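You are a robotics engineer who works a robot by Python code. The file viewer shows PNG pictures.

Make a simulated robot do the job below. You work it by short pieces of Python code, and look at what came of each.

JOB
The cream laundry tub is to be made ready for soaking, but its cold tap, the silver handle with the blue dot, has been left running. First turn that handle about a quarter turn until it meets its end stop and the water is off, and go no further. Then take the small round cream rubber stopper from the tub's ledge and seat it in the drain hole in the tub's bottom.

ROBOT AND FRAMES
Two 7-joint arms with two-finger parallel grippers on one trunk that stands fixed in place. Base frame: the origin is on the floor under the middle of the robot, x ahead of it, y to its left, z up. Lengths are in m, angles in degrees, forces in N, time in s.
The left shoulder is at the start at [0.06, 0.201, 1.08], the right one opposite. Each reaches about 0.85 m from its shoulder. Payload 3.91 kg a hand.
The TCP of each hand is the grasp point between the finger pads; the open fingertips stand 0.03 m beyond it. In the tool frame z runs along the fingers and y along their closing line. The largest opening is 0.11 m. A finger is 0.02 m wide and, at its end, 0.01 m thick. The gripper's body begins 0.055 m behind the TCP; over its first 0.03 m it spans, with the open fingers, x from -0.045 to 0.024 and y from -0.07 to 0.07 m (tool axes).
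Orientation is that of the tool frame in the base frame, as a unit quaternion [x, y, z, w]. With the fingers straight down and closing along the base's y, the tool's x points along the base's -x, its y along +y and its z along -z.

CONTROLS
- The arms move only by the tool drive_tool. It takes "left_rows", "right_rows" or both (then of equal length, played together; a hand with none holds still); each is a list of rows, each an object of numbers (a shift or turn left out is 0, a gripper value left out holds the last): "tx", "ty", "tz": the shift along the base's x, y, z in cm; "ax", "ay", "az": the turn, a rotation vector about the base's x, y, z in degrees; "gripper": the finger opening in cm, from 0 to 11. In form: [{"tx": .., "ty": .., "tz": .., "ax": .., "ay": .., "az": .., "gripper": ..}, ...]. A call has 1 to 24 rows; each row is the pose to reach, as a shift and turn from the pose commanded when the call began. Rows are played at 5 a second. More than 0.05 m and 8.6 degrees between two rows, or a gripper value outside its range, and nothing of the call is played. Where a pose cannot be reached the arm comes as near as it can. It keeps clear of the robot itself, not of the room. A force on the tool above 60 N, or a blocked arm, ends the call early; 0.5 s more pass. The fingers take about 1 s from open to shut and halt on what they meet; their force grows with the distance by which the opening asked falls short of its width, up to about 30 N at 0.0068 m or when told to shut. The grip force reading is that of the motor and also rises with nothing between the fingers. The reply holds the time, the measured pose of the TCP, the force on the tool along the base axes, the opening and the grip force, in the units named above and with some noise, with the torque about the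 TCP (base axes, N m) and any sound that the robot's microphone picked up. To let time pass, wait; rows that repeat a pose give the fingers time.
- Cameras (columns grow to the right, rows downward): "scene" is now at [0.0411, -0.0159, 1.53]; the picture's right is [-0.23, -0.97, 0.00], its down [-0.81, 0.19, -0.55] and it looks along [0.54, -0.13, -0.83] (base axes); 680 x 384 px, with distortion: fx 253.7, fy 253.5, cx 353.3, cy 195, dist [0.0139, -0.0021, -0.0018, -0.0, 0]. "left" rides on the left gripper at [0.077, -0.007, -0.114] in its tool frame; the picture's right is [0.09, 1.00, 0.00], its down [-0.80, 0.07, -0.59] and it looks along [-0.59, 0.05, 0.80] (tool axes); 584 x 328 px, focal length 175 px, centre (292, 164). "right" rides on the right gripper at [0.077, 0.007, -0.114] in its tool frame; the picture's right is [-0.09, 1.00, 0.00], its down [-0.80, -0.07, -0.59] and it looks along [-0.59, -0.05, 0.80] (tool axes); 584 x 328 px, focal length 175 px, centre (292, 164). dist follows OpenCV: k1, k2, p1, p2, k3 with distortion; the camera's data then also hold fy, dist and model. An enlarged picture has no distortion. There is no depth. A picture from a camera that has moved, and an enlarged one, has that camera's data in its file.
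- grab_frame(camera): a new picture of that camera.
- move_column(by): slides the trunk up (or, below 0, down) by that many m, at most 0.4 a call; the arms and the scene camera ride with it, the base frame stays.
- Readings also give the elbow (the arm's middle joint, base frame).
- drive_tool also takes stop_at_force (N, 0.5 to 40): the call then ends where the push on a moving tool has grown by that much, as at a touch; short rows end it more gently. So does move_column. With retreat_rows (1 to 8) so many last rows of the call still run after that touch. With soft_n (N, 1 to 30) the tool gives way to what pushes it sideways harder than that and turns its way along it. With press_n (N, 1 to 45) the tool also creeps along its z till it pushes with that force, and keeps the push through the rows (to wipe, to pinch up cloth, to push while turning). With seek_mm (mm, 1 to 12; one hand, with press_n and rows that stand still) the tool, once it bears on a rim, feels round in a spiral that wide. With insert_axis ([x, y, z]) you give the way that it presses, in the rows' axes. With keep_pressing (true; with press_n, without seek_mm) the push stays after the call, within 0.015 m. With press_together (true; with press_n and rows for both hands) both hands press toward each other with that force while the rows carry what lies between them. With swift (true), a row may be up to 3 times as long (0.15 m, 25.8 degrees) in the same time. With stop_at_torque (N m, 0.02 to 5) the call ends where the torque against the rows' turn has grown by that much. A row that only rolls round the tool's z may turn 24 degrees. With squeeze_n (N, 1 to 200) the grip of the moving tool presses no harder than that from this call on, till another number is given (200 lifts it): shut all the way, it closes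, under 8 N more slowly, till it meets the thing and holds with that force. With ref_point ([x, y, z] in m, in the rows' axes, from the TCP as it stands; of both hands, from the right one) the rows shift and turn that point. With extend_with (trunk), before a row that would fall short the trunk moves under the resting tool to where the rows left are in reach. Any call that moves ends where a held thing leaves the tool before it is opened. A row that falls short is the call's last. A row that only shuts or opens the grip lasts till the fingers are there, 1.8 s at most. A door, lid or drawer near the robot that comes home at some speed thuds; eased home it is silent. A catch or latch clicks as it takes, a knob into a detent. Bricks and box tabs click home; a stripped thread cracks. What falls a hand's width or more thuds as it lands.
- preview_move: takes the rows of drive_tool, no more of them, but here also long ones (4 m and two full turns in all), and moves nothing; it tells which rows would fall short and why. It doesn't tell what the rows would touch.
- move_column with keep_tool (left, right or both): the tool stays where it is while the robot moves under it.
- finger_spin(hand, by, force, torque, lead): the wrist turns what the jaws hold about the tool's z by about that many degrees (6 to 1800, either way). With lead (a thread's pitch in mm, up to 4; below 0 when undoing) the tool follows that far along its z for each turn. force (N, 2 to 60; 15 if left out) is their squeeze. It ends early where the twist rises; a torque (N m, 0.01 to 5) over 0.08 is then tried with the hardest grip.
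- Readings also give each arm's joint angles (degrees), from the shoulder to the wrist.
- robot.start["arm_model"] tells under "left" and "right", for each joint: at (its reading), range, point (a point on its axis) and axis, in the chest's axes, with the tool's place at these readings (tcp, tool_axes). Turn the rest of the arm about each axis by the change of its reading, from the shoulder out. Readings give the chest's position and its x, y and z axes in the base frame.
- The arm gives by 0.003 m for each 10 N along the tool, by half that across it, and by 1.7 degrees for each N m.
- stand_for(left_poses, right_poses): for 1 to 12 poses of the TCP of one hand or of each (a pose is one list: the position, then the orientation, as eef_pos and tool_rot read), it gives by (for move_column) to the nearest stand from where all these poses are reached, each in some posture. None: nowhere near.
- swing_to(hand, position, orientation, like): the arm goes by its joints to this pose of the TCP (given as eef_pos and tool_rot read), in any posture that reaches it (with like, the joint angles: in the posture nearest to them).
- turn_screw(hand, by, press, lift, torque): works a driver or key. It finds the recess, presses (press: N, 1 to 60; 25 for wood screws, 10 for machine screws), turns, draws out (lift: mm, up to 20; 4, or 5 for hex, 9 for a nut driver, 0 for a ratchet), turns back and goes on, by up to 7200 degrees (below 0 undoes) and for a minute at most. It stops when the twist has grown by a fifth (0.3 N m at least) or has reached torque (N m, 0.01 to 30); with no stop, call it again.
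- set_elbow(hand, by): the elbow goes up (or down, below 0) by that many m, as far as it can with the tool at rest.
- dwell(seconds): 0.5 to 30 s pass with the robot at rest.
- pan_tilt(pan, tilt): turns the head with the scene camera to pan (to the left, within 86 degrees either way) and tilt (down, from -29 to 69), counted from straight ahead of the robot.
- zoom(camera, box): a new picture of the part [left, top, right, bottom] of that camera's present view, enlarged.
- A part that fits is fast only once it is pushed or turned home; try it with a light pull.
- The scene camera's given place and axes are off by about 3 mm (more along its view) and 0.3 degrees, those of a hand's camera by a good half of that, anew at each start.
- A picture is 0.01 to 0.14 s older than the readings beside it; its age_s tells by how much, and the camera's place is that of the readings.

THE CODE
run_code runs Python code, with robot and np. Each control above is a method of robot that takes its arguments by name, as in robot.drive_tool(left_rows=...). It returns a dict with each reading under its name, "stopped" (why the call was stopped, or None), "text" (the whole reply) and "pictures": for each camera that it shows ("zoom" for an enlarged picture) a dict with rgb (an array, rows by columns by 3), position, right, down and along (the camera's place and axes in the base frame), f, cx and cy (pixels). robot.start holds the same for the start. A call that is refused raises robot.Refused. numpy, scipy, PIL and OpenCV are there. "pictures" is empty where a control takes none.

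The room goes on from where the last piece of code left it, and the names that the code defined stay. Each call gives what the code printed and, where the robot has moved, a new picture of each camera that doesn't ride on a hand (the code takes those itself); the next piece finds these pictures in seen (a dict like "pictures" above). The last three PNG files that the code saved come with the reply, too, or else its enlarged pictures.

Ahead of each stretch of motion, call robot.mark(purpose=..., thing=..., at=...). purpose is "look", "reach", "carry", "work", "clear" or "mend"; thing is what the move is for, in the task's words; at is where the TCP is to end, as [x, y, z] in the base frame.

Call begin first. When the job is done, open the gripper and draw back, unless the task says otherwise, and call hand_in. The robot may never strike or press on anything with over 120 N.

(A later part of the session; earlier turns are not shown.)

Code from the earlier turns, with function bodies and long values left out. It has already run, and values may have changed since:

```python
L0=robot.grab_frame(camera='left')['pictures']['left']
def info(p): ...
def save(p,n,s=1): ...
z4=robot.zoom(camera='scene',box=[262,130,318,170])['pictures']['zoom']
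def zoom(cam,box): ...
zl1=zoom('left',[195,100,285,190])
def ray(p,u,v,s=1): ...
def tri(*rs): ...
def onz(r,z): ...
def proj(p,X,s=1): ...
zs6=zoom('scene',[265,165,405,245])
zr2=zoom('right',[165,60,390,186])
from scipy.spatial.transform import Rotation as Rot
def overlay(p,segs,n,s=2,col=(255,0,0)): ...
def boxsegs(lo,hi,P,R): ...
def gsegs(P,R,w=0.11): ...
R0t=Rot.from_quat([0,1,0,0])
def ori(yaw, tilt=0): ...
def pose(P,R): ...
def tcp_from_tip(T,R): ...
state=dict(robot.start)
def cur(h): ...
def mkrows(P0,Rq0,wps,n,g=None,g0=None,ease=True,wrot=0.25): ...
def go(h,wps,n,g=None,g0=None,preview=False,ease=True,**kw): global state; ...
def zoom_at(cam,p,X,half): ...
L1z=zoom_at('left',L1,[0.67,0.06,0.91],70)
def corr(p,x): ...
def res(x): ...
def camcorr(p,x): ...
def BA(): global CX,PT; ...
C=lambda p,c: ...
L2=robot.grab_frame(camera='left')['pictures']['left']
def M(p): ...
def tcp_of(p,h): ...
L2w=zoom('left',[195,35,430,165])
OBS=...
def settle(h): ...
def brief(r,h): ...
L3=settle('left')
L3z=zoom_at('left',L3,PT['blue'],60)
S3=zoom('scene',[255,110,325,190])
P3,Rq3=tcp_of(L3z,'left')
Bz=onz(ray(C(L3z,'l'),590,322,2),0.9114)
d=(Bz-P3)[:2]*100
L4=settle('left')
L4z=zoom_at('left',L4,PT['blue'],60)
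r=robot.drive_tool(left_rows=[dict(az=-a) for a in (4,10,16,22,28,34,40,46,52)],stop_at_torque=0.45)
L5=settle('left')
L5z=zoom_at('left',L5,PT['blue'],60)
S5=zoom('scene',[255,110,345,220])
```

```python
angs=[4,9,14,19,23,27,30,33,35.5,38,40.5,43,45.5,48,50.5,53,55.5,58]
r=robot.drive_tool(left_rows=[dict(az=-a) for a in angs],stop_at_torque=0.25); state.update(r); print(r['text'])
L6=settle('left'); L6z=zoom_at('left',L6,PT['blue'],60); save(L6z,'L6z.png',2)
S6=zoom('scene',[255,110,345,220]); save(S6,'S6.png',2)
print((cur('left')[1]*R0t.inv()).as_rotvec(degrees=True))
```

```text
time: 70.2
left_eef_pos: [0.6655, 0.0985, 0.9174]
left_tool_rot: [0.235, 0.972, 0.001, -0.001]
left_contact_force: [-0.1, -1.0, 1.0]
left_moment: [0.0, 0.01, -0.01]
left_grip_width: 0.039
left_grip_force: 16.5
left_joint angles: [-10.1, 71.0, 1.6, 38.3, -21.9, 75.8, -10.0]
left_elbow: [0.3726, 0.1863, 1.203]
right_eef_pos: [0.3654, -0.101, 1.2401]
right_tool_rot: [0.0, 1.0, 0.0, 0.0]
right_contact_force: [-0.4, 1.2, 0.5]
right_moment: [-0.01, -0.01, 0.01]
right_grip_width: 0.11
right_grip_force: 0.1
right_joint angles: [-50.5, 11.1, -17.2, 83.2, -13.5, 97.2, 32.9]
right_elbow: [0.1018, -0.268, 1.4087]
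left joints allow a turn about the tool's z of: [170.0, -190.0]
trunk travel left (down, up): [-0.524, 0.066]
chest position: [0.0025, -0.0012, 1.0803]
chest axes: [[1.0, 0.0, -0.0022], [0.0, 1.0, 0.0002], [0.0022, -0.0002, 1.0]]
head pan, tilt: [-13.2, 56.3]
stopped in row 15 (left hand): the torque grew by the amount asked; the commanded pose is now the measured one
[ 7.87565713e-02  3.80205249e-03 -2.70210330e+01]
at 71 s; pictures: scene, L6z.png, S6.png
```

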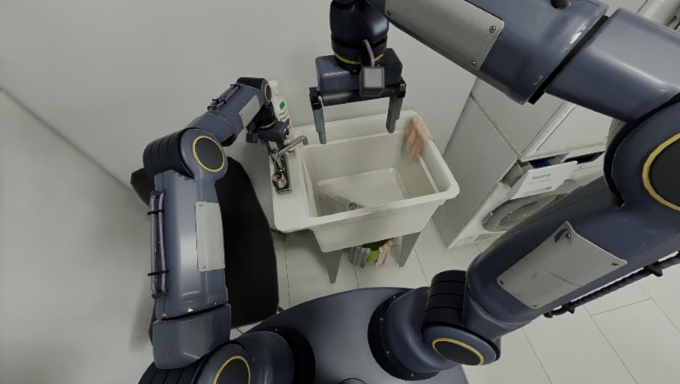

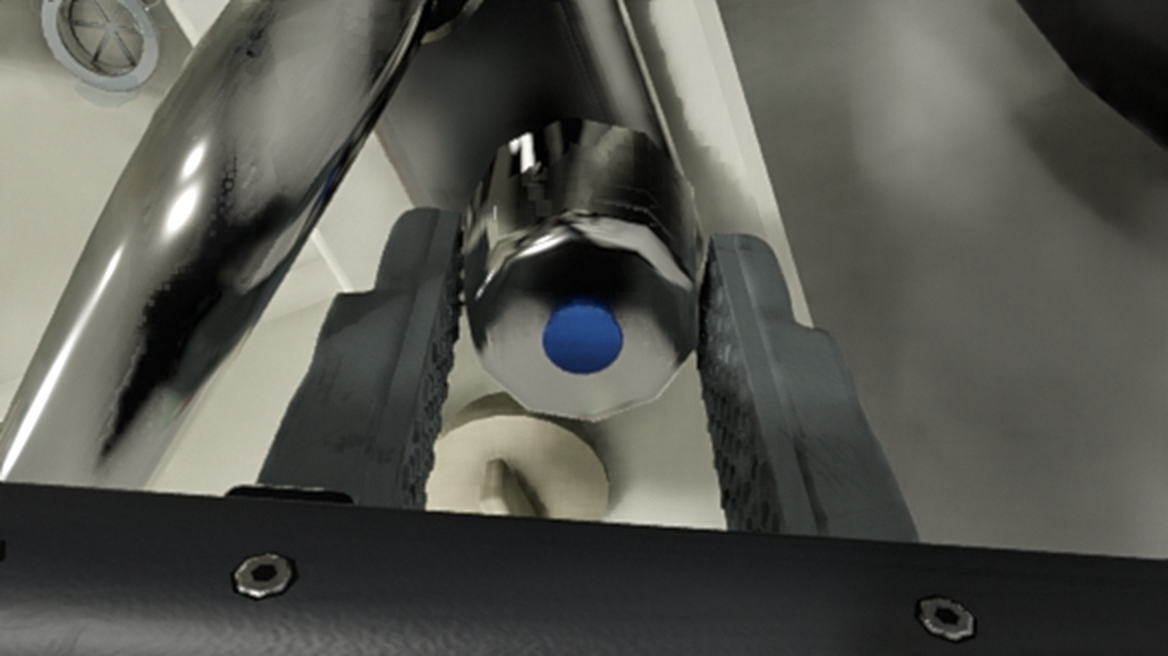

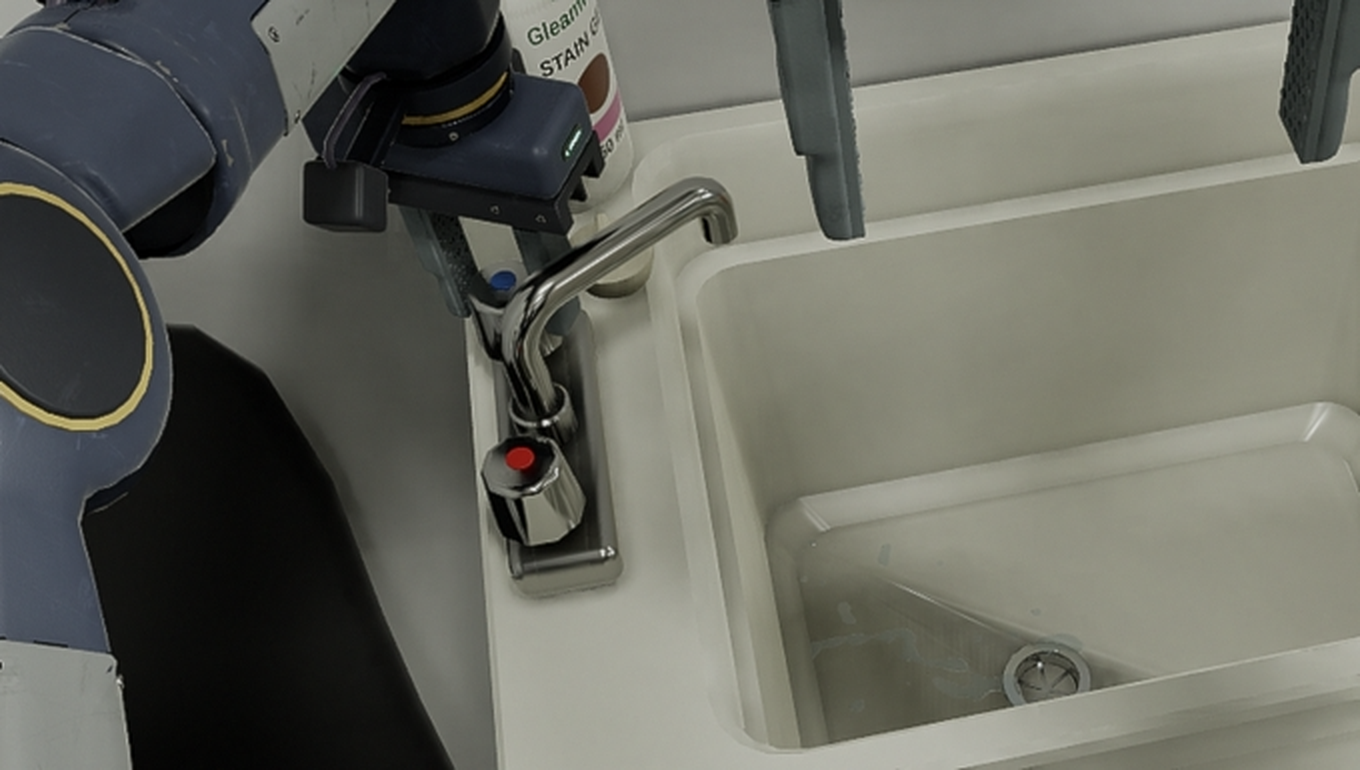

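```python
Bc=onz(ray(C(L6z,'l'),583,340,2),0.9114);print(Bc)
for uv in [(483,368),(527,410),(594,421),(657,400),(695,350)]:
    X=onz(ray(C(L6z,'l'),*uv,2),0.9075)-Bc; print(np.hypot(*X[:2]).round(4),np.degrees(np.arctan2(X[1],X[0])).round(0))
print('red')
for uv in [(930,375),(978,381),(1030,357),(1072,305),(1077,257),(1054,218)]:
    X=onz(ray(C(L2w,'l'),*uv,2),0.9075)-PT['red']; print(np.hypot(*X[:2]).round(4),np.degrees(np.arctan2(X[1],X[0])).round(0))
for z in (0.83,0.84,0.85):
    print(z,'front inner', onz(ray(C(zs6,'s'),950,407,2),z), onz(ray(C(zr2,'r'),620,192,2),z), onz(ray(C(L0,'l'),220,93,2),z))
    print('   left outer', onz(ray(C(zs6,'s'),88,400,2),z), onz(ray(C(zr2,'r'),1090,260,2),z), onz(ray(C(zl1,'l'),675,100,2),z))
def fk(h,q,st):
    m=robot.start['arm_model'][h]; pts=np.array(m['point']+[m['tcp']],float); ax=np.array(m['axis'],float); T=np.array(m['tool_axes'])
    for i in range(7):
        Rr=Rot.from_rotvec(ax[i]/np.linalg.norm(ax[i])*np.radians(q[i]-m['at'][i]))
        pts[i+1:]=pts[i]+Rr.apply(pts[i+1:]-pts[i]); 
        if i<6: ax[i+1:]=Rr.apply(ax[i+1:])
        T=Rr.apply(T)
    A=np.array(st['chest axes']); return np.array(st['chest position'])+pts@A,T@A
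pl,_=fk('left',state['left_joint angles'],state); pr,_=fk('right',state['right_joint angles'],state); print(pl[-1],pr[-1])
Sf=zoom('scene',[90,0,680,333])
def rings(p,rad):
    w,e=p[5],p[3]; a=(e-w)/np.linalg.norm(e-w); u=np.cross(a,[0,0,1]);u/=np.linalg.norm(u);v=np.cross(a,u)
    return [[w+a*s+rad*(np.cos(t)*u+np.sin(t)*v) for t in np.linspace(0,2*np.pi,30)] for s in (0,0.06,0.12,0.18,0.24)]
overlay(C(Sf,'s'),rings(pl,.045)+rings(pr,.045),'Sf.png')
Rf=robot.grab_frame(camera='right')['pictures']['right']; overlay(C(Rf,'r'),rings(pl,.045),'Rf.png')
L6d=zoom_at('left',L6,PT['drain'],28); save(L6d,'L6d.png',2)
```

```text
[0.6667 0.0975 0.9114]
0.0171 -86.0
0.0178 -52.0
0.0178 -16.0
0.018 19.0
0.0176 54.0
red
0.0176 50.0
0.0176 87.0
0.0175 123.0
0.0175 162.0
0.0169 -165.0
0.017 -129.0
0.83 front inner [ 0.4325 -0.1427  0.83  ] [ 0.4307 -0.1307  0.83  ] [ 0.4327 -0.1549  0.83  ]
   left outer [0.5003 0.1346 0.83  ] [0.4929 0.1389 0.83  ] [0.5493 0.1285 0.83  ]
0.84 front inner [ 0.4269 -0.1409  0.84  ] [ 0.428 -0.13   0.84 ] [ 0.4315 -0.1463  0.84  ]
   left outer [0.4938 0.1324 0.84  ] [0.489  0.1344 0.84  ] [0.5454 0.1305 0.84  ]
0.85 front inner [ 0.4213 -0.1391  0.85  ] [ 0.4253 -0.1293  0.85  ] [ 0.4304 -0.1378  0.85  ]
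   left outer [0.4872 0.1303 0.85  ] [0.4851 0.13   0.85  ] [0.5415 0.1325 0.85  ]
[0.66372248 0.09631655 0.92039913] [ 0.36251378 -0.10138476  1.24330584]
at 76 s; pictures: Sf.png, Rf.png, L6d.png
```

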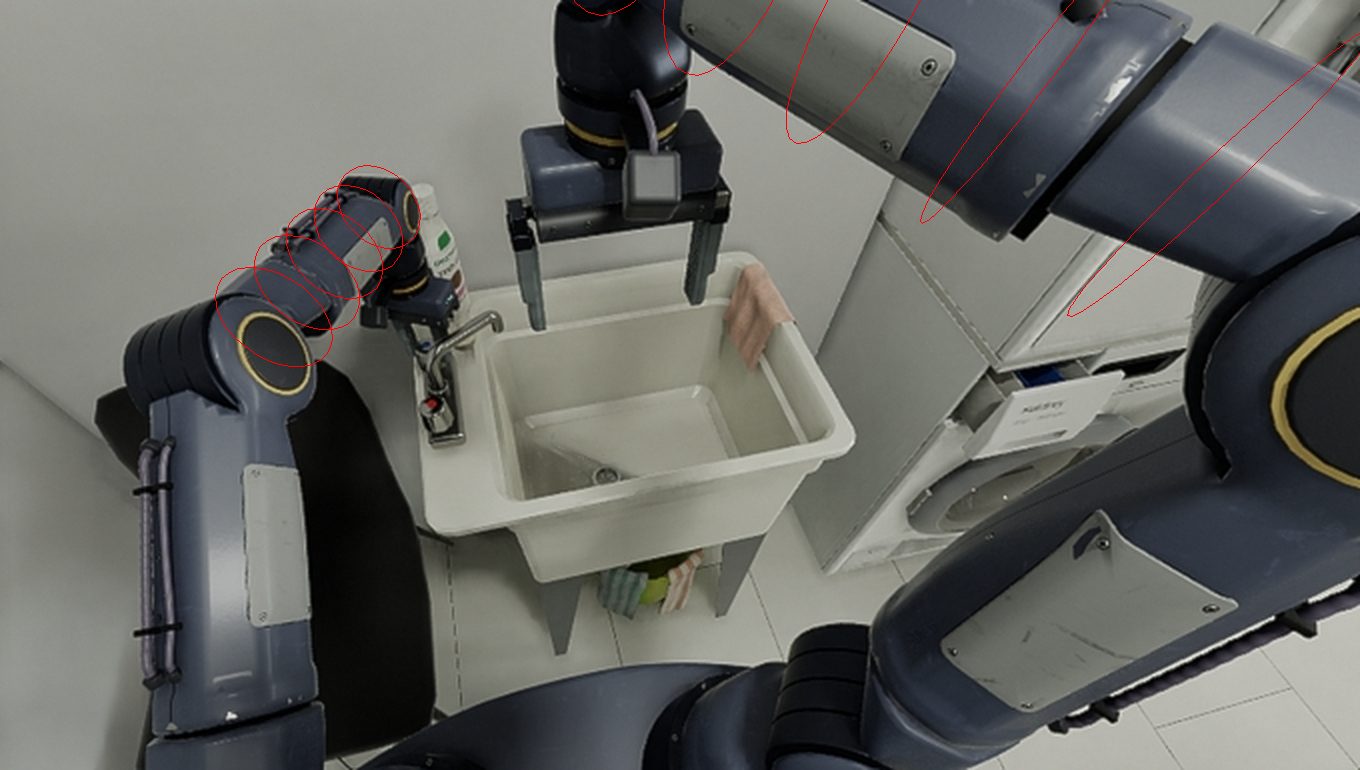

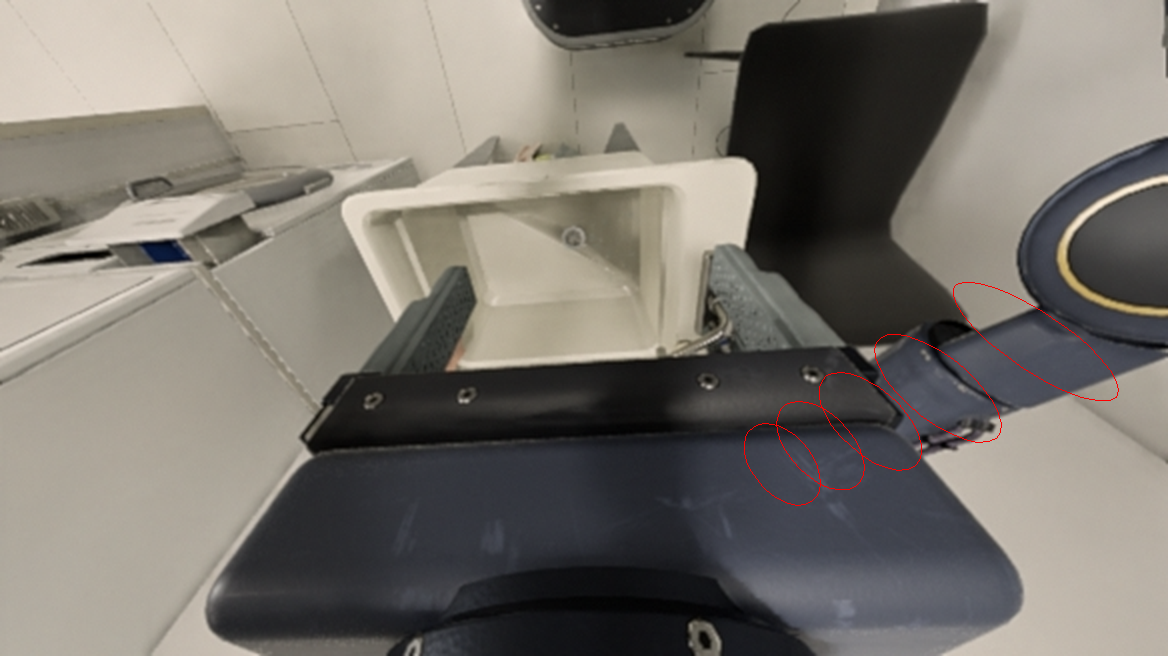

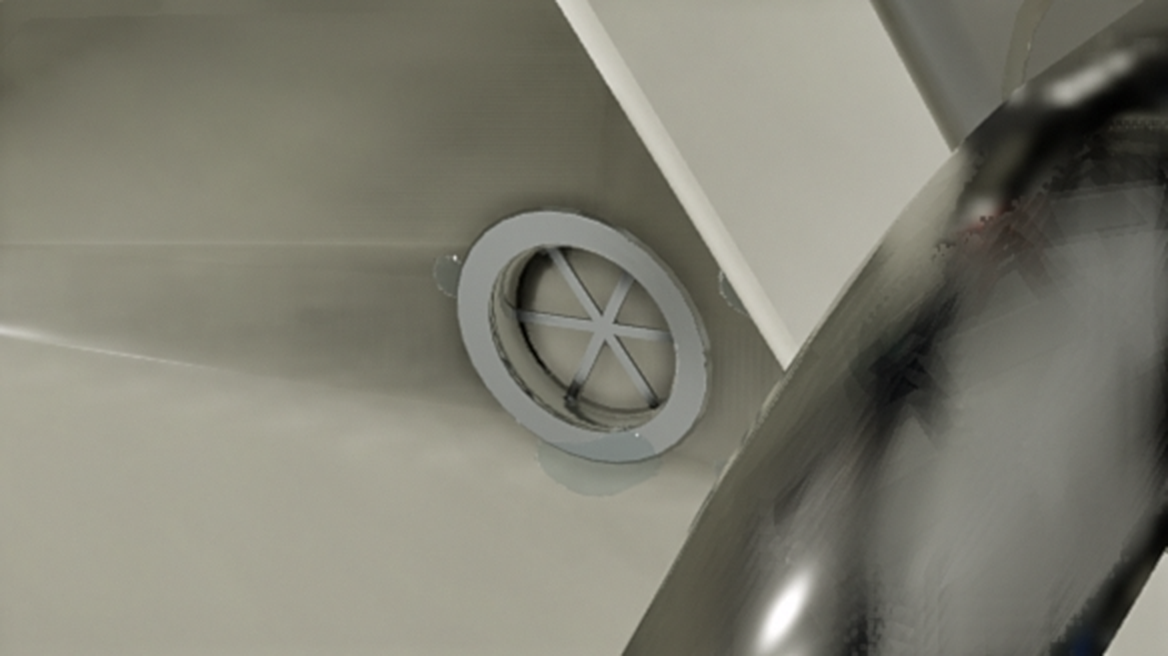

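```python
OBS+=[('blue','l',L3z,(590,322)),('blue','l',L5z,(574,323)),('blue','l',L6z,(583,340)),('drain','l',L6d,(582,337))]
BA()
SP=np.array([(0.6095,0.0985,0.87),(0.6095,0.0985,0.925),(0.613,0.092,0.944),(0.621,0.078,0.952),(0.656,0.014,0.954),(0.6635,0.001,0.945),(0.6645,-0.001,0.917)])
segs=[SP,[SP[-1],[SP[-1][0],SP[-1][1],0.52]]]
overlay(C(L1z,'l'),segs,'o1.png');overlay(C(z4,'s'),segs,'o2.png');overlay(C(L2,'l'),segs,'o3.png')
```

```text
s [-0.21  0.29 -0.04] [-1.2  2.7  1.8]
l [-0.19  0.1  -0.01] [0.  1.3 2.7]
r [-0.19 -0.17 -0.22] [-0.2  1.1  0.7]
tip [0.0095 0.0298] rms 0.88 max 3.0 60
blue [0.6635 0.0975 0.9136] [0.3 0.3 1.1]
red [0.5563 0.0979 0.9129] [0.4 0.4 1.1]
drain [ 0.6264 -0.1564  0.5123] [0.8 1.  2.8]
stop [0.7282 0.0536 0.8568] [0.8 0.4 1.8]
cap [0.8011 0.0587 1.0559] [7.  0.7 3.7]
tabfar [0.739  0.0541 0.8721] [1.  0.4 2.1]
tabnear [0.7165 0.0544 0.8736] [1.  0.5 2.5]
at 76 s; pictures: o1.png, o2.png, o3.png
```

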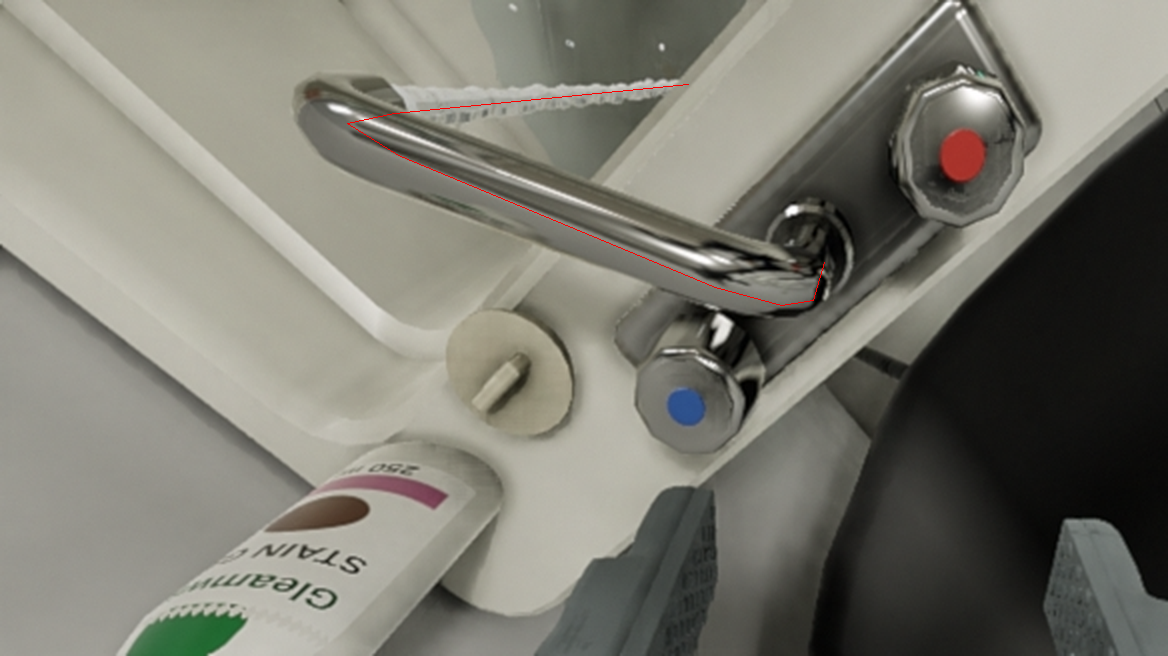

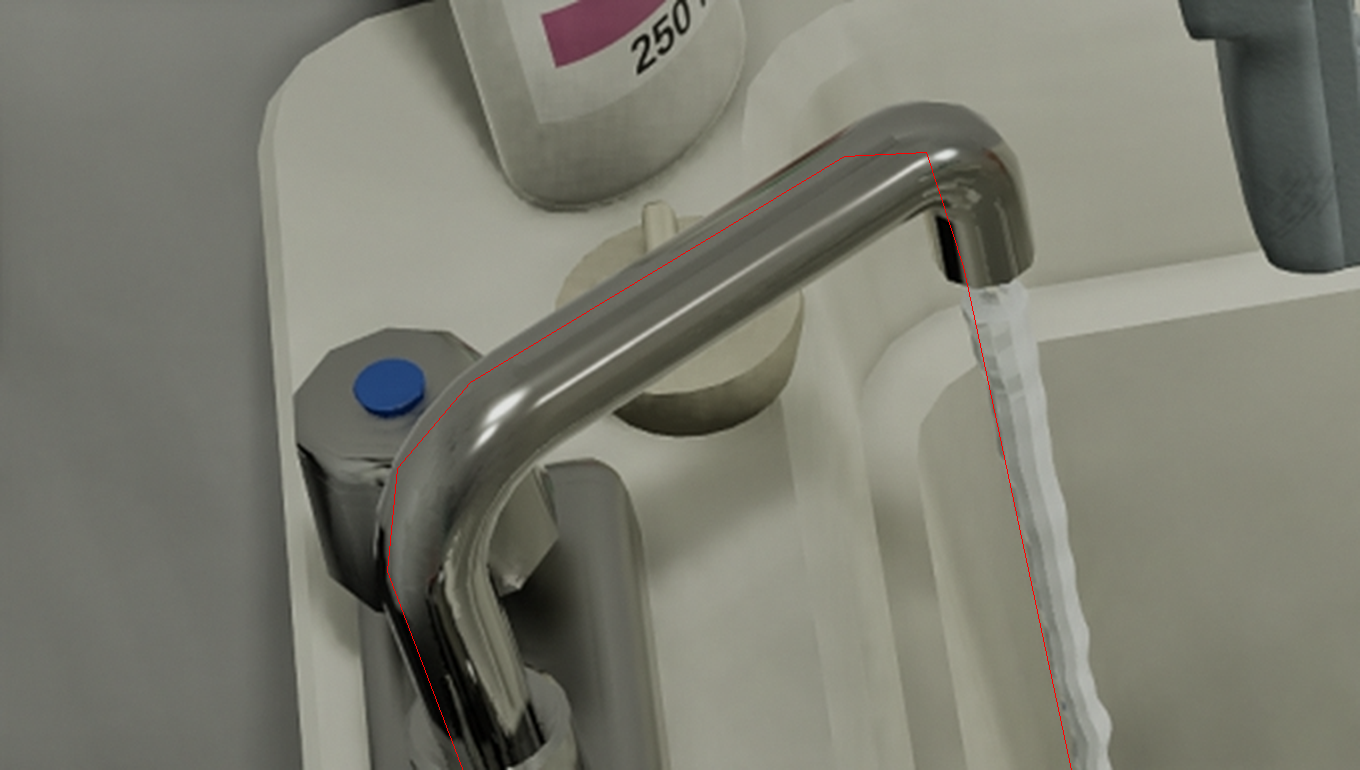

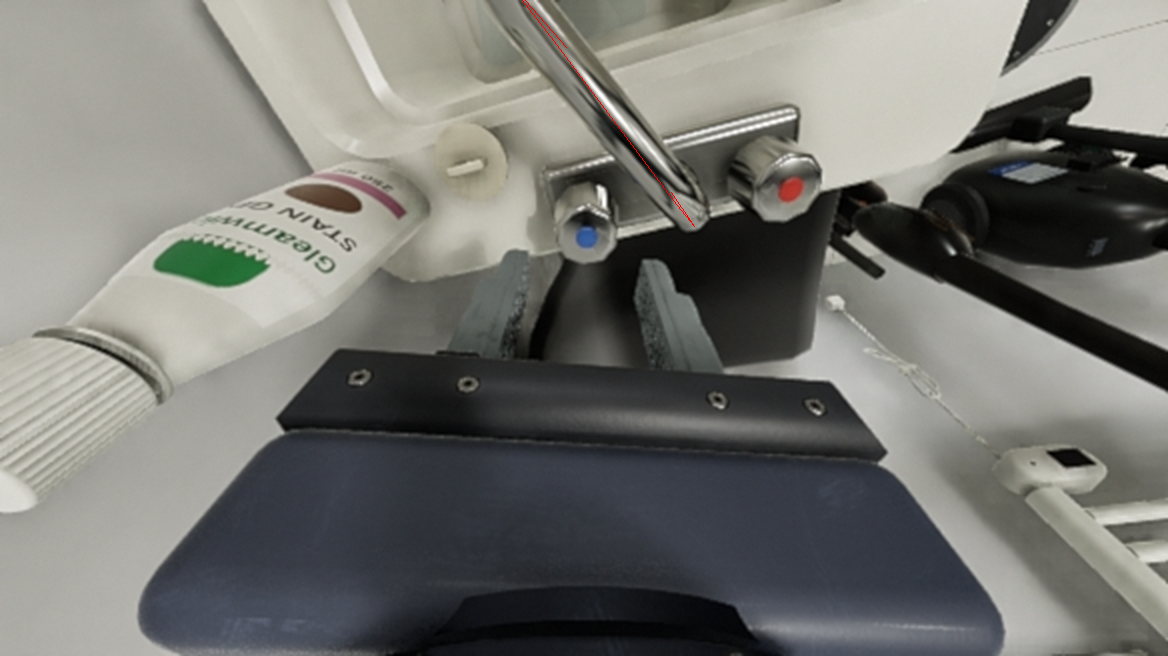

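```python
SP=np.array([(0.6095,0.097,0.87),(0.6095,0.097,0.922),(0.613,0.090,0.940),(0.621,0.076,0.948),(0.657,0.011,0.951),(0.6645,-0.003,0.943),(0.6655,-0.004,0.917)])
sp=np.vstack([np.linspace(a,b,12) for a,b in zip(SP[:-1],SP[1:])])
OB={'spout':(sp,0.0095),'handle':(np.linspace([.6635,.098,.87],[.6635,.098,.90],5),0.024),
    'bottle':(np.vstack([np.linspace([x,y,.86],[x,y,1.045],20) for x,y in((.792,.072),(.80,.06),(.81,.048))]),0.02)}
def gboxes(w): return {'body':([-.024,-.057,-.10],[.024,.057,-.055]),'bump':([-.046,-.03,-.13],[0,.03,-.06]),'cam':([.062,-.01,-.145],[.105,.024,-.102]),'wrist':([-.04,-.04,-.24],[.04,.04,-.10]),'brk':([0,-.005,-.14],[.08,.02,-.12]),
   'f1':([-.011,w/2,-.055],[.011,w/2+.015,.03]),'f2':([-.011,-w/2-.015,-.055],[.011,-w/2,.03])}
def clear(P,R,w=0.03):
    out={}
    for n,(pts,rad) in OB.items():
        q=R.inv().apply(pts-P); best=(9,'')
        for k,(lo,hi) in gboxes(w).items():
            d=np.linalg.norm(np.maximum(0,np.maximum(np.array(lo)-q,q-np.array(hi))),axis=1).min()-rad
            best=min(best,(round(float(d),4),k))
        out[n]=best
    return out
SH=np.array([0.061,-0.2029,1.0805])
for yaw in (0,8,12,16,20):
    for t in (16,17,18,19,20):
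        R=ori(yaw,t);P=tcp_from_tip([0.729,0.054,0.861],R)
        print(yaw,t,'reach',np.linalg.norm(P+R.apply([0,0,-.205])-SH).round(4),clear(P,R))
```

```text
0 16 reach 0.6557 {'spout': (0.0059, 'body'), 'handle': (0.0168, 'body'), 'bottle': (0.0237, 'bump')}
0 17 reach 0.6521 {'spout': (0.0042, 'body'), 'handle': (0.0155, 'body'), 'bottle': (0.0254, 'bump')}
0 18 reach 0.6485 {'spout': (0.0025, 'body'), 'handle': (0.0141, 'body'), 'bottle': (0.0272, 'bump')}
0 19 reach 0.6449 {'spout': (0.0008, 'body'), 'handle': (0.0128, 'body'), 'bottle': (0.0289, 'bump')}
0 20 reach 0.6413 {'spout': (-0.0009, 'body'), 'handle': (0.0115, 'body'), 'bottle': (0.0307, 'bump')}
8 16 reach 0.6528 {'spout': (0.011, 'cam'), 'handle': (0.0141, 'body'), 'bottle': (0.0256, 'bump')}
8 17 reach 0.649 {'spout': (0.0098, 'cam'), 'handle': (0.0129, 'body'), 'bottle': (0.0273, 'bump')}
8 18 reach 0.6452 {'spout': (0.0086, 'cam'), 'handle': (0.0117, 'body'), 'bottle': (0.0291, 'bump')}
8 19 reach 0.6414 {'spout': (0.0075, 'cam'), 'handle': (0.0106, 'body'), 'bottle': (0.0308, 'bump')}
8 20 reach 0.6377 {'spout': (0.0059, 'body'), 'handle': (0.0094, 'body'), 'bottle': (0.0326, 'bump')}
12 16 reach 0.6518 {'spout': (0.0119, 'cam'), 'handle': (0.0131, 'body'), 'bottle': (0.026, 'bump')}
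12 17 reach 0.648 {'spout': (0.0107, 'cam'), 'handle': (0.012, 'body'), 'bottle': (0.0278, 'bump')}
12 18 reach 0.6441 {'spout': (0.0096, 'cam'), 'handle': (0.0109, 'body'), 'bottle': (0.0295, 'bump')}
12 19 reach 0.6403 {'spout': (0.0085, 'cam'), 'handle': (0.0099, 'body'), 'bottle': (0.0313, 'bump')}
12 20 reach 0.6364 {'spout': (0.0076, 'cam'), 'handle': (0.0088, 'body'), 'bottle': (0.0331, 'bump')}
16 16 reach 0.6512 {'spout': (0.0126, 'cam'), 'handle': (0.0125, 'body'), 'bottle': (0.0262, 'bump')}
16 17 reach 0.6473 {'spout': (0.0115, 'cam'), 'handle': (0.0116, 'body'), 'bottle': (0.0279, 'bump')}
16 18 reach 0.6434 {'spout': (0.0105, 'cam'), 'handle': (0.0106, 'body'), 'bottle': (0.0297, 'bump')}
16 19 reach 0.6395 {'spout': (0.0098, 'cam'), 'handle': (0.0097, 'body'), 'bottle': (0.0315, 'bump')}
16 20 reach 0.6357 {'spout': (0.009, 'wrist'), 'handle': (0.0088, 'body'), 'bottle': (0.0332, 'bump')}
20 16 reach 0.651 {'spout': (0.0131, 'cam'), 'handle': (0.0127, 'body'), 'bottle': (0.026, 'bump')}
20 17 reach 0.647 {'spout': (0.0123, 'cam'), 'handle': (0.0119, 'body'), 'bottle': (0.0278, 'bump')}
20 18 reach 0.6431 {'spout': (0.0116, 'cam'), 'handle': (0.0112, 'body'), 'bottle': (0.0295, 'bump')}
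20 19 reach 0.6392 {'spout': (0.0105, 'wrist'), 'handle': (0.0104, 'body'), 'bottle': (0.0313, 'bump')}
20 20 reach 0.6353 {'spout': (0.009, 'wrist'), 'handle': (0.0097, 'body'), 'bottle': (0.0331, 'bump')}
at 76 s; pictures: none, as the robot has not moved
```

```python
robot.mark(purpose='clear',thing='cold tap handle with the blue dot',at=[0.47,0.24,1.15])
r=robot.drive_tool(left_rows=[dict(gripper=4.5)]); state.update(r); brief(r,'left')
if r['left_grip_width']>0.042 and np.linalg.norm(r['left_contact_force'])<4:
    r=robot.drive_tool(left_rows=[dict(tz=0.8),dict(tz=2.0,tx=0.1,ty=0.05),dict(tz=3.8,tx=0.3,ty=0.3),dict(tz=6.2,tx=0.4,ty=1.0),dict(tz=9,tx=0,ty=2.2)]); state.update(r); brief(r,'left')
L7=settle('left'); save(L7,'L7.png',2)
L7z=zoom_at('left',L7,[.69,.07,.89],45); save(L7z,'L7z.png',2)
S7=zoom('scene',[255,110,345,220]); save(S7,'S7.png',2)
```

```text
None {'time': 77.2, 'left_eef_pos': [0.6658, 0.0986, 0.9177], 'left_tool_rot': [0.234, 0.972, 0.001, -0.003], 'left_contact_force': [0.8, 0.7, 0.3], 'left_mean force': [-0.29, -0.17, -0.37], 'left_moment': [-0.01, 0.0, 0.02], 'left_grip_width': 0.0449, 'left_grip_force': 0.1, 'left_joint angles': [-10.1, 71.1, 1.6, 38.1, -21.9, 75.9, -9.9], 'left_elbow': [0.3726, 0.1863, 1.203], "left joints allow a turn about the tool's z of": [170.0, -190.0]}
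None {'time': 78.8, 'left_eef_pos': [0.6644, 0.1191, 1.0101], 'left_tool_rot': [0.234, 0.972, 0.0, -0.002], 'left_contact_force': [0.1, 0.2, -0.4], 'left_moment': [-0.01, 0.0, 0.0], 'left_grip_width': 0.0449, 'left_grip_force': 0.1, 'left_joint angles': [-11.1, 65.1, 1.7, 32.6, -21.2, 87.0, -13.1], 'left_elbow': [0.3607, 0.1976, 1.2344], "left joints allow a turn about the tool's z of": [160.0, -190.0]}
at 80 s; pictures: scene, L7.png, L7z.png, S7.png
```

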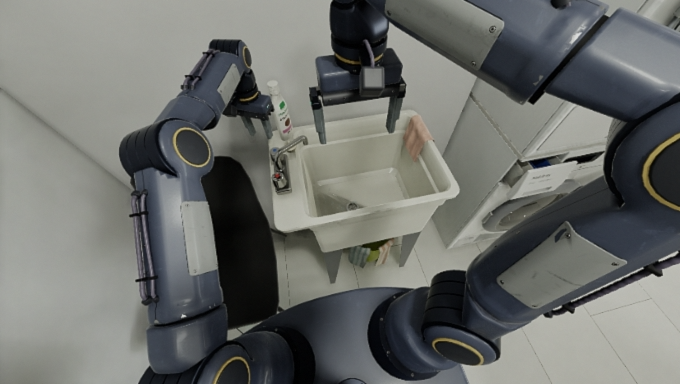

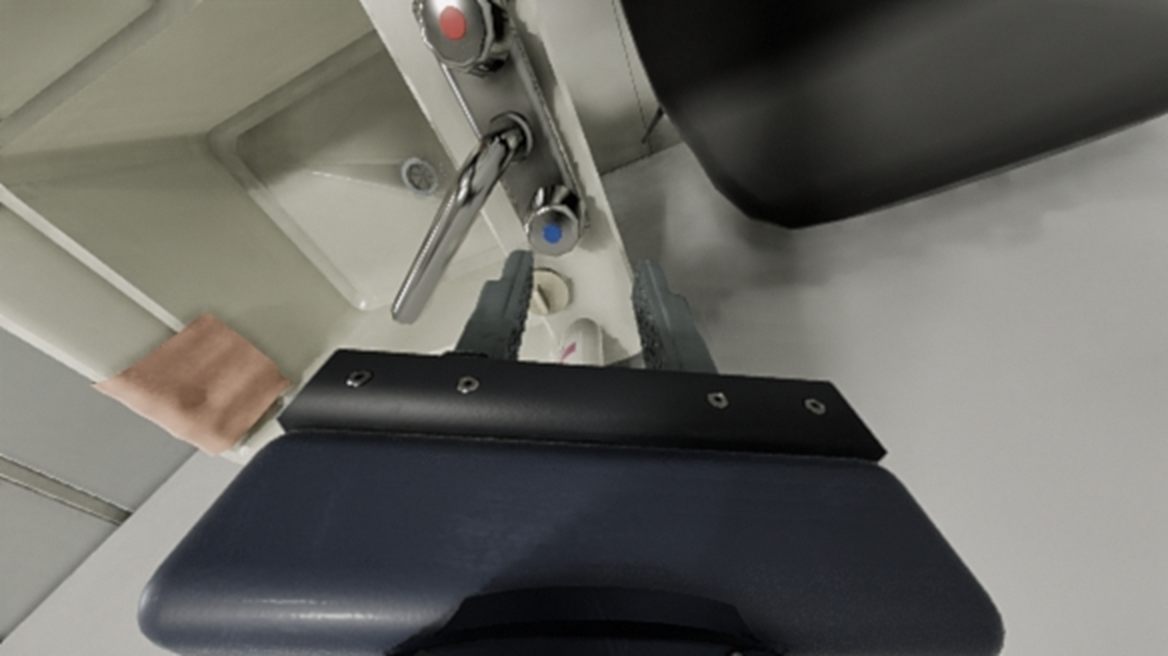

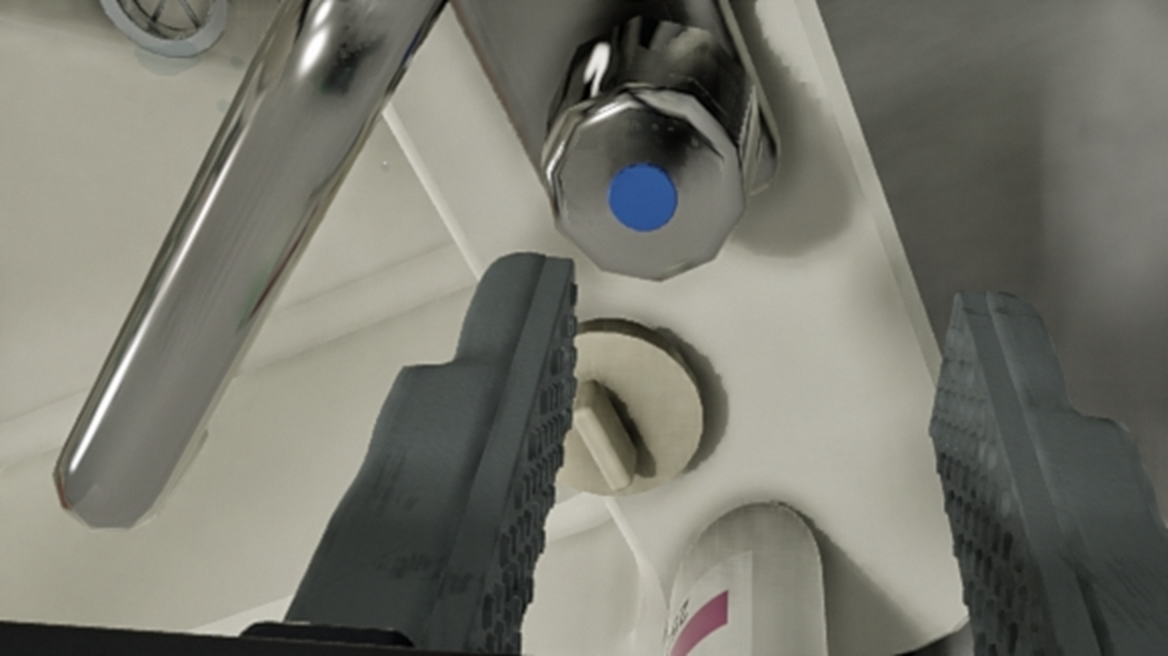

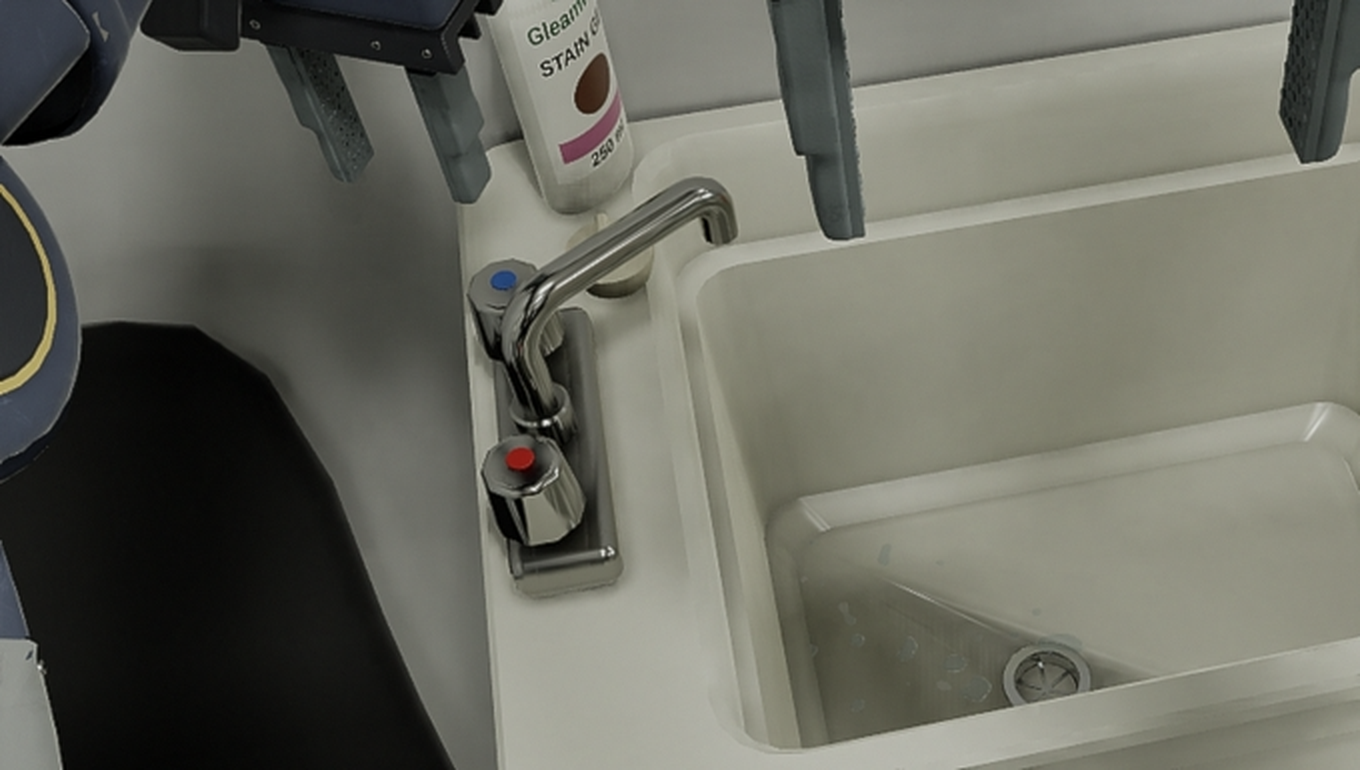

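```python
settle('left');settle('right')
RG=ori(11,19)
TIP=np.array([0.729,0.0538,0.8615])
wR=[(tcp_from_tip([0.655,0.018,1.02],ori(10,18)),ori(10,18)),(tcp_from_tip([0.708,0.047,0.945],RG),RG)]
PRc,RRc=cur('right'); PLc,RLc=cur('left')
rowsR=mkrows(PRc,RRc,wR,15,g=3.0,g0=11)
rowsL=mkrows(PLc,RLc,[([0.53,0.28,1.13],ori(-15))],8); rowsL+= [rowsL[-1]]*7
def rowpose(P,R,r): return P+np.array([r.get(k,0) for k in('tx','ty','tz')])/100,Rot.from_rotvec([r.get(k,0) for k in('ax','ay','az')],degrees=True)*R
prev=PRc
for rw in rowsR:
    P,R=rowpose(PRc,RRc,rw); print(P.round(3),np.linalg.norm(P-prev).round(3),np.linalg.norm(P+R.apply([0,0,-.205])-SH).round(3),clear(P,R,rw['gripper']/100)); prev=P
print(robot.preview_move(left_rows=rowsL,right_rows=rowsR)['text'])
go('right',wR+[(tcp_from_tip(TIP,RG),RG)],24,preview=True);
```

```text
[ 0.379 -0.094  1.237] 0.017 0.492 {'spout': (0.3519, 'f1'), 'handle': (0.4051, 'f1'), 'bottle': (0.424, 'f1')}
[ 0.4   -0.087  1.228] 0.023 0.498 {'spout': (0.3316, 'f1'), 'handle': (0.3848, 'f1'), 'bottle': (0.4013, 'f1')}
[ 0.425 -0.078  1.217] 0.029 0.506 {'spout': (0.3066, 'f1'), 'handle': (0.3597, 'f1'), 'bottle': (0.3734, 'f1')}
[ 0.453 -0.067  1.203] 0.033 0.514 {'spout': (0.2779, 'f1'), 'handle': (0.3308, 'f1'), 'bottle': (0.3416, 'f1')}
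[ 0.482 -0.056  1.185] 0.036 0.524 {'spout': (0.2463, 'f1'), 'handle': (0.299, 'f1'), 'bottle': (0.307, 'f1')}
[ 0.512 -0.044  1.166] 0.038 0.533 {'spout': (0.2129, 'f1'), 'handle': (0.2653, 'f1'), 'bottle': (0.2708, 'f1')}
[ 0.542 -0.031  1.144] 0.039 0.543 {'spout': (0.1789, 'f1'), 'handle': (0.2307, 'f1'), 'bottle': (0.2344, 'f1')}
[ 0.571 -0.019  1.12 ] 0.039 0.554 {'spout': (0.1455, 'f1'), 'handle': (0.1963, 'f1'), 'bottle': (0.1991, 'f1')}
[ 0.598 -0.006  1.096] 0.038 0.564 {'spout': (0.1142, 'f1'), 'handle': (0.1632, 'f1'), 'bottle': (0.1666, 'f1')}
[0.623 0.005 1.072] 0.037 0.575 {'spout': (0.084, 'f1'), 'handle': (0.1327, 'f1'), 'bottle': (0.1384, 'f1')}
[0.645 0.016 1.049] 0.034 0.585 {'spout': (0.0579, 'f1'), 'handle': (0.1038, 'f1'), 'bottle': (0.1143, 'f1')}
[0.664 0.026 1.026] 0.031 0.599 {'spout': (0.0354, 'f2'), 'handle': (0.0777, 'f1'), 'bottle': (0.0942, 'f1')}
[0.679 0.034 1.005] 0.028 0.609 {'spout': (0.0237, 'f2'), 'handle': (0.0557, 'f1'), 'bottle': (0.078, 'f1')}
[0.691 0.041 0.986] 0.022 0.618 {'spout': (0.026, 'f2'), 'handle': (0.0401, 'f1'), 'bottle': (0.0625, 'bump')}
[0.698 0.045 0.973] 0.016 0.624 {'spout': (0.0306, 'f2'), 'handle': (0.0315, 'f1'), 'bottle': (0.053, 'bump')}
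every row is in reach
right hand would fall short: row 19, 20, 21, 22, 23, 24 (row 19: the arm would meet the other arm; short by 0.019 m and 0.0 degrees; no clear posture reaches the last pose from here; it does with the tool turned by [12.0, -8.0, 3.0] degrees about the base axes; with extend_with the robot looks for a place from which the rows are in reach)
at 85 s; pictures: scene
```

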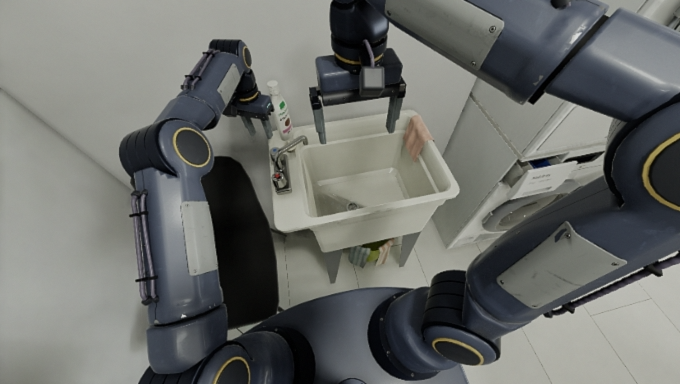

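```python
robot.mark(purpose='reach',thing='rubber stopper',at=[float(x) for x in tcp_from_tip(TIP,RG).round(4)])
r=robot.drive_tool(left_rows=rowsL,right_rows=rowsR); state.update(r); print(r['text'])
CMD=rowpose(PRc,RRc,rowsR[-1])
R1=settle('right'); save(R1,'R1.png',2); print(cur('right')[0],CMD[0])
R1z=zoom_at('right',R1,PT['stop'],50); save(R1z,'R1z.png',2)
S8=zoom('scene',[245,80,345,190]); save(S8,'S8.png',2)
```

```text
time: 89.0
left_eef_pos: [0.5292, 0.2814, 1.1308]
left_tool_rot: [0.132, 0.991, -0.001, -0.001]
left_contact_force: [0.4, 0.4, 0.2]
left_moment: [0.0, -0.03, 0.02]
left_grip_width: 0.0449
left_grip_force: 0.0
left_joint angles: [-2.8, 27.4, -1.6, 68.3, -19.4, 85.2, -12.0]
left_elbow: [0.2176, 0.2956, 1.3625]
right_eef_pos: [0.6967, 0.0444, 0.9728]
right_tool_rot: [-0.097, 0.982, 0.014, 0.162]
right_contact_force: [0.1, -0.2, 0.7]
right_moment: [0.01, 0.0, -0.02]
right_grip_width: 0.0301
right_grip_force: 0.0
right_joint angles: [-27.3, 73.6, -13.0, 34.2, -10.9, 62.2, 14.4]
right_elbow: [0.349, -0.0947, 1.2204]
left joints allow a turn about the tool's z of: [170.0, -230.0]
right joints allow a turn about the tool's z of: [170.0, -190.0]
trunk travel left (down, up): [-0.524, 0.066]
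chest position: [0.003, -0.0001, 1.0798]
chest axes: [[1.0, 0.0, -0.0026], [0.0, 1.0, -0.0008], [0.0026, 0.0008, 1.0]]
head pan, tilt: [-13.2, 56.3]
[0.69716684 0.04606633 0.974057  ] [0.69840855 0.04513741 0.97336742]
at 90 s; pictures: scene, R1.png, R1z.png, S8.png
```

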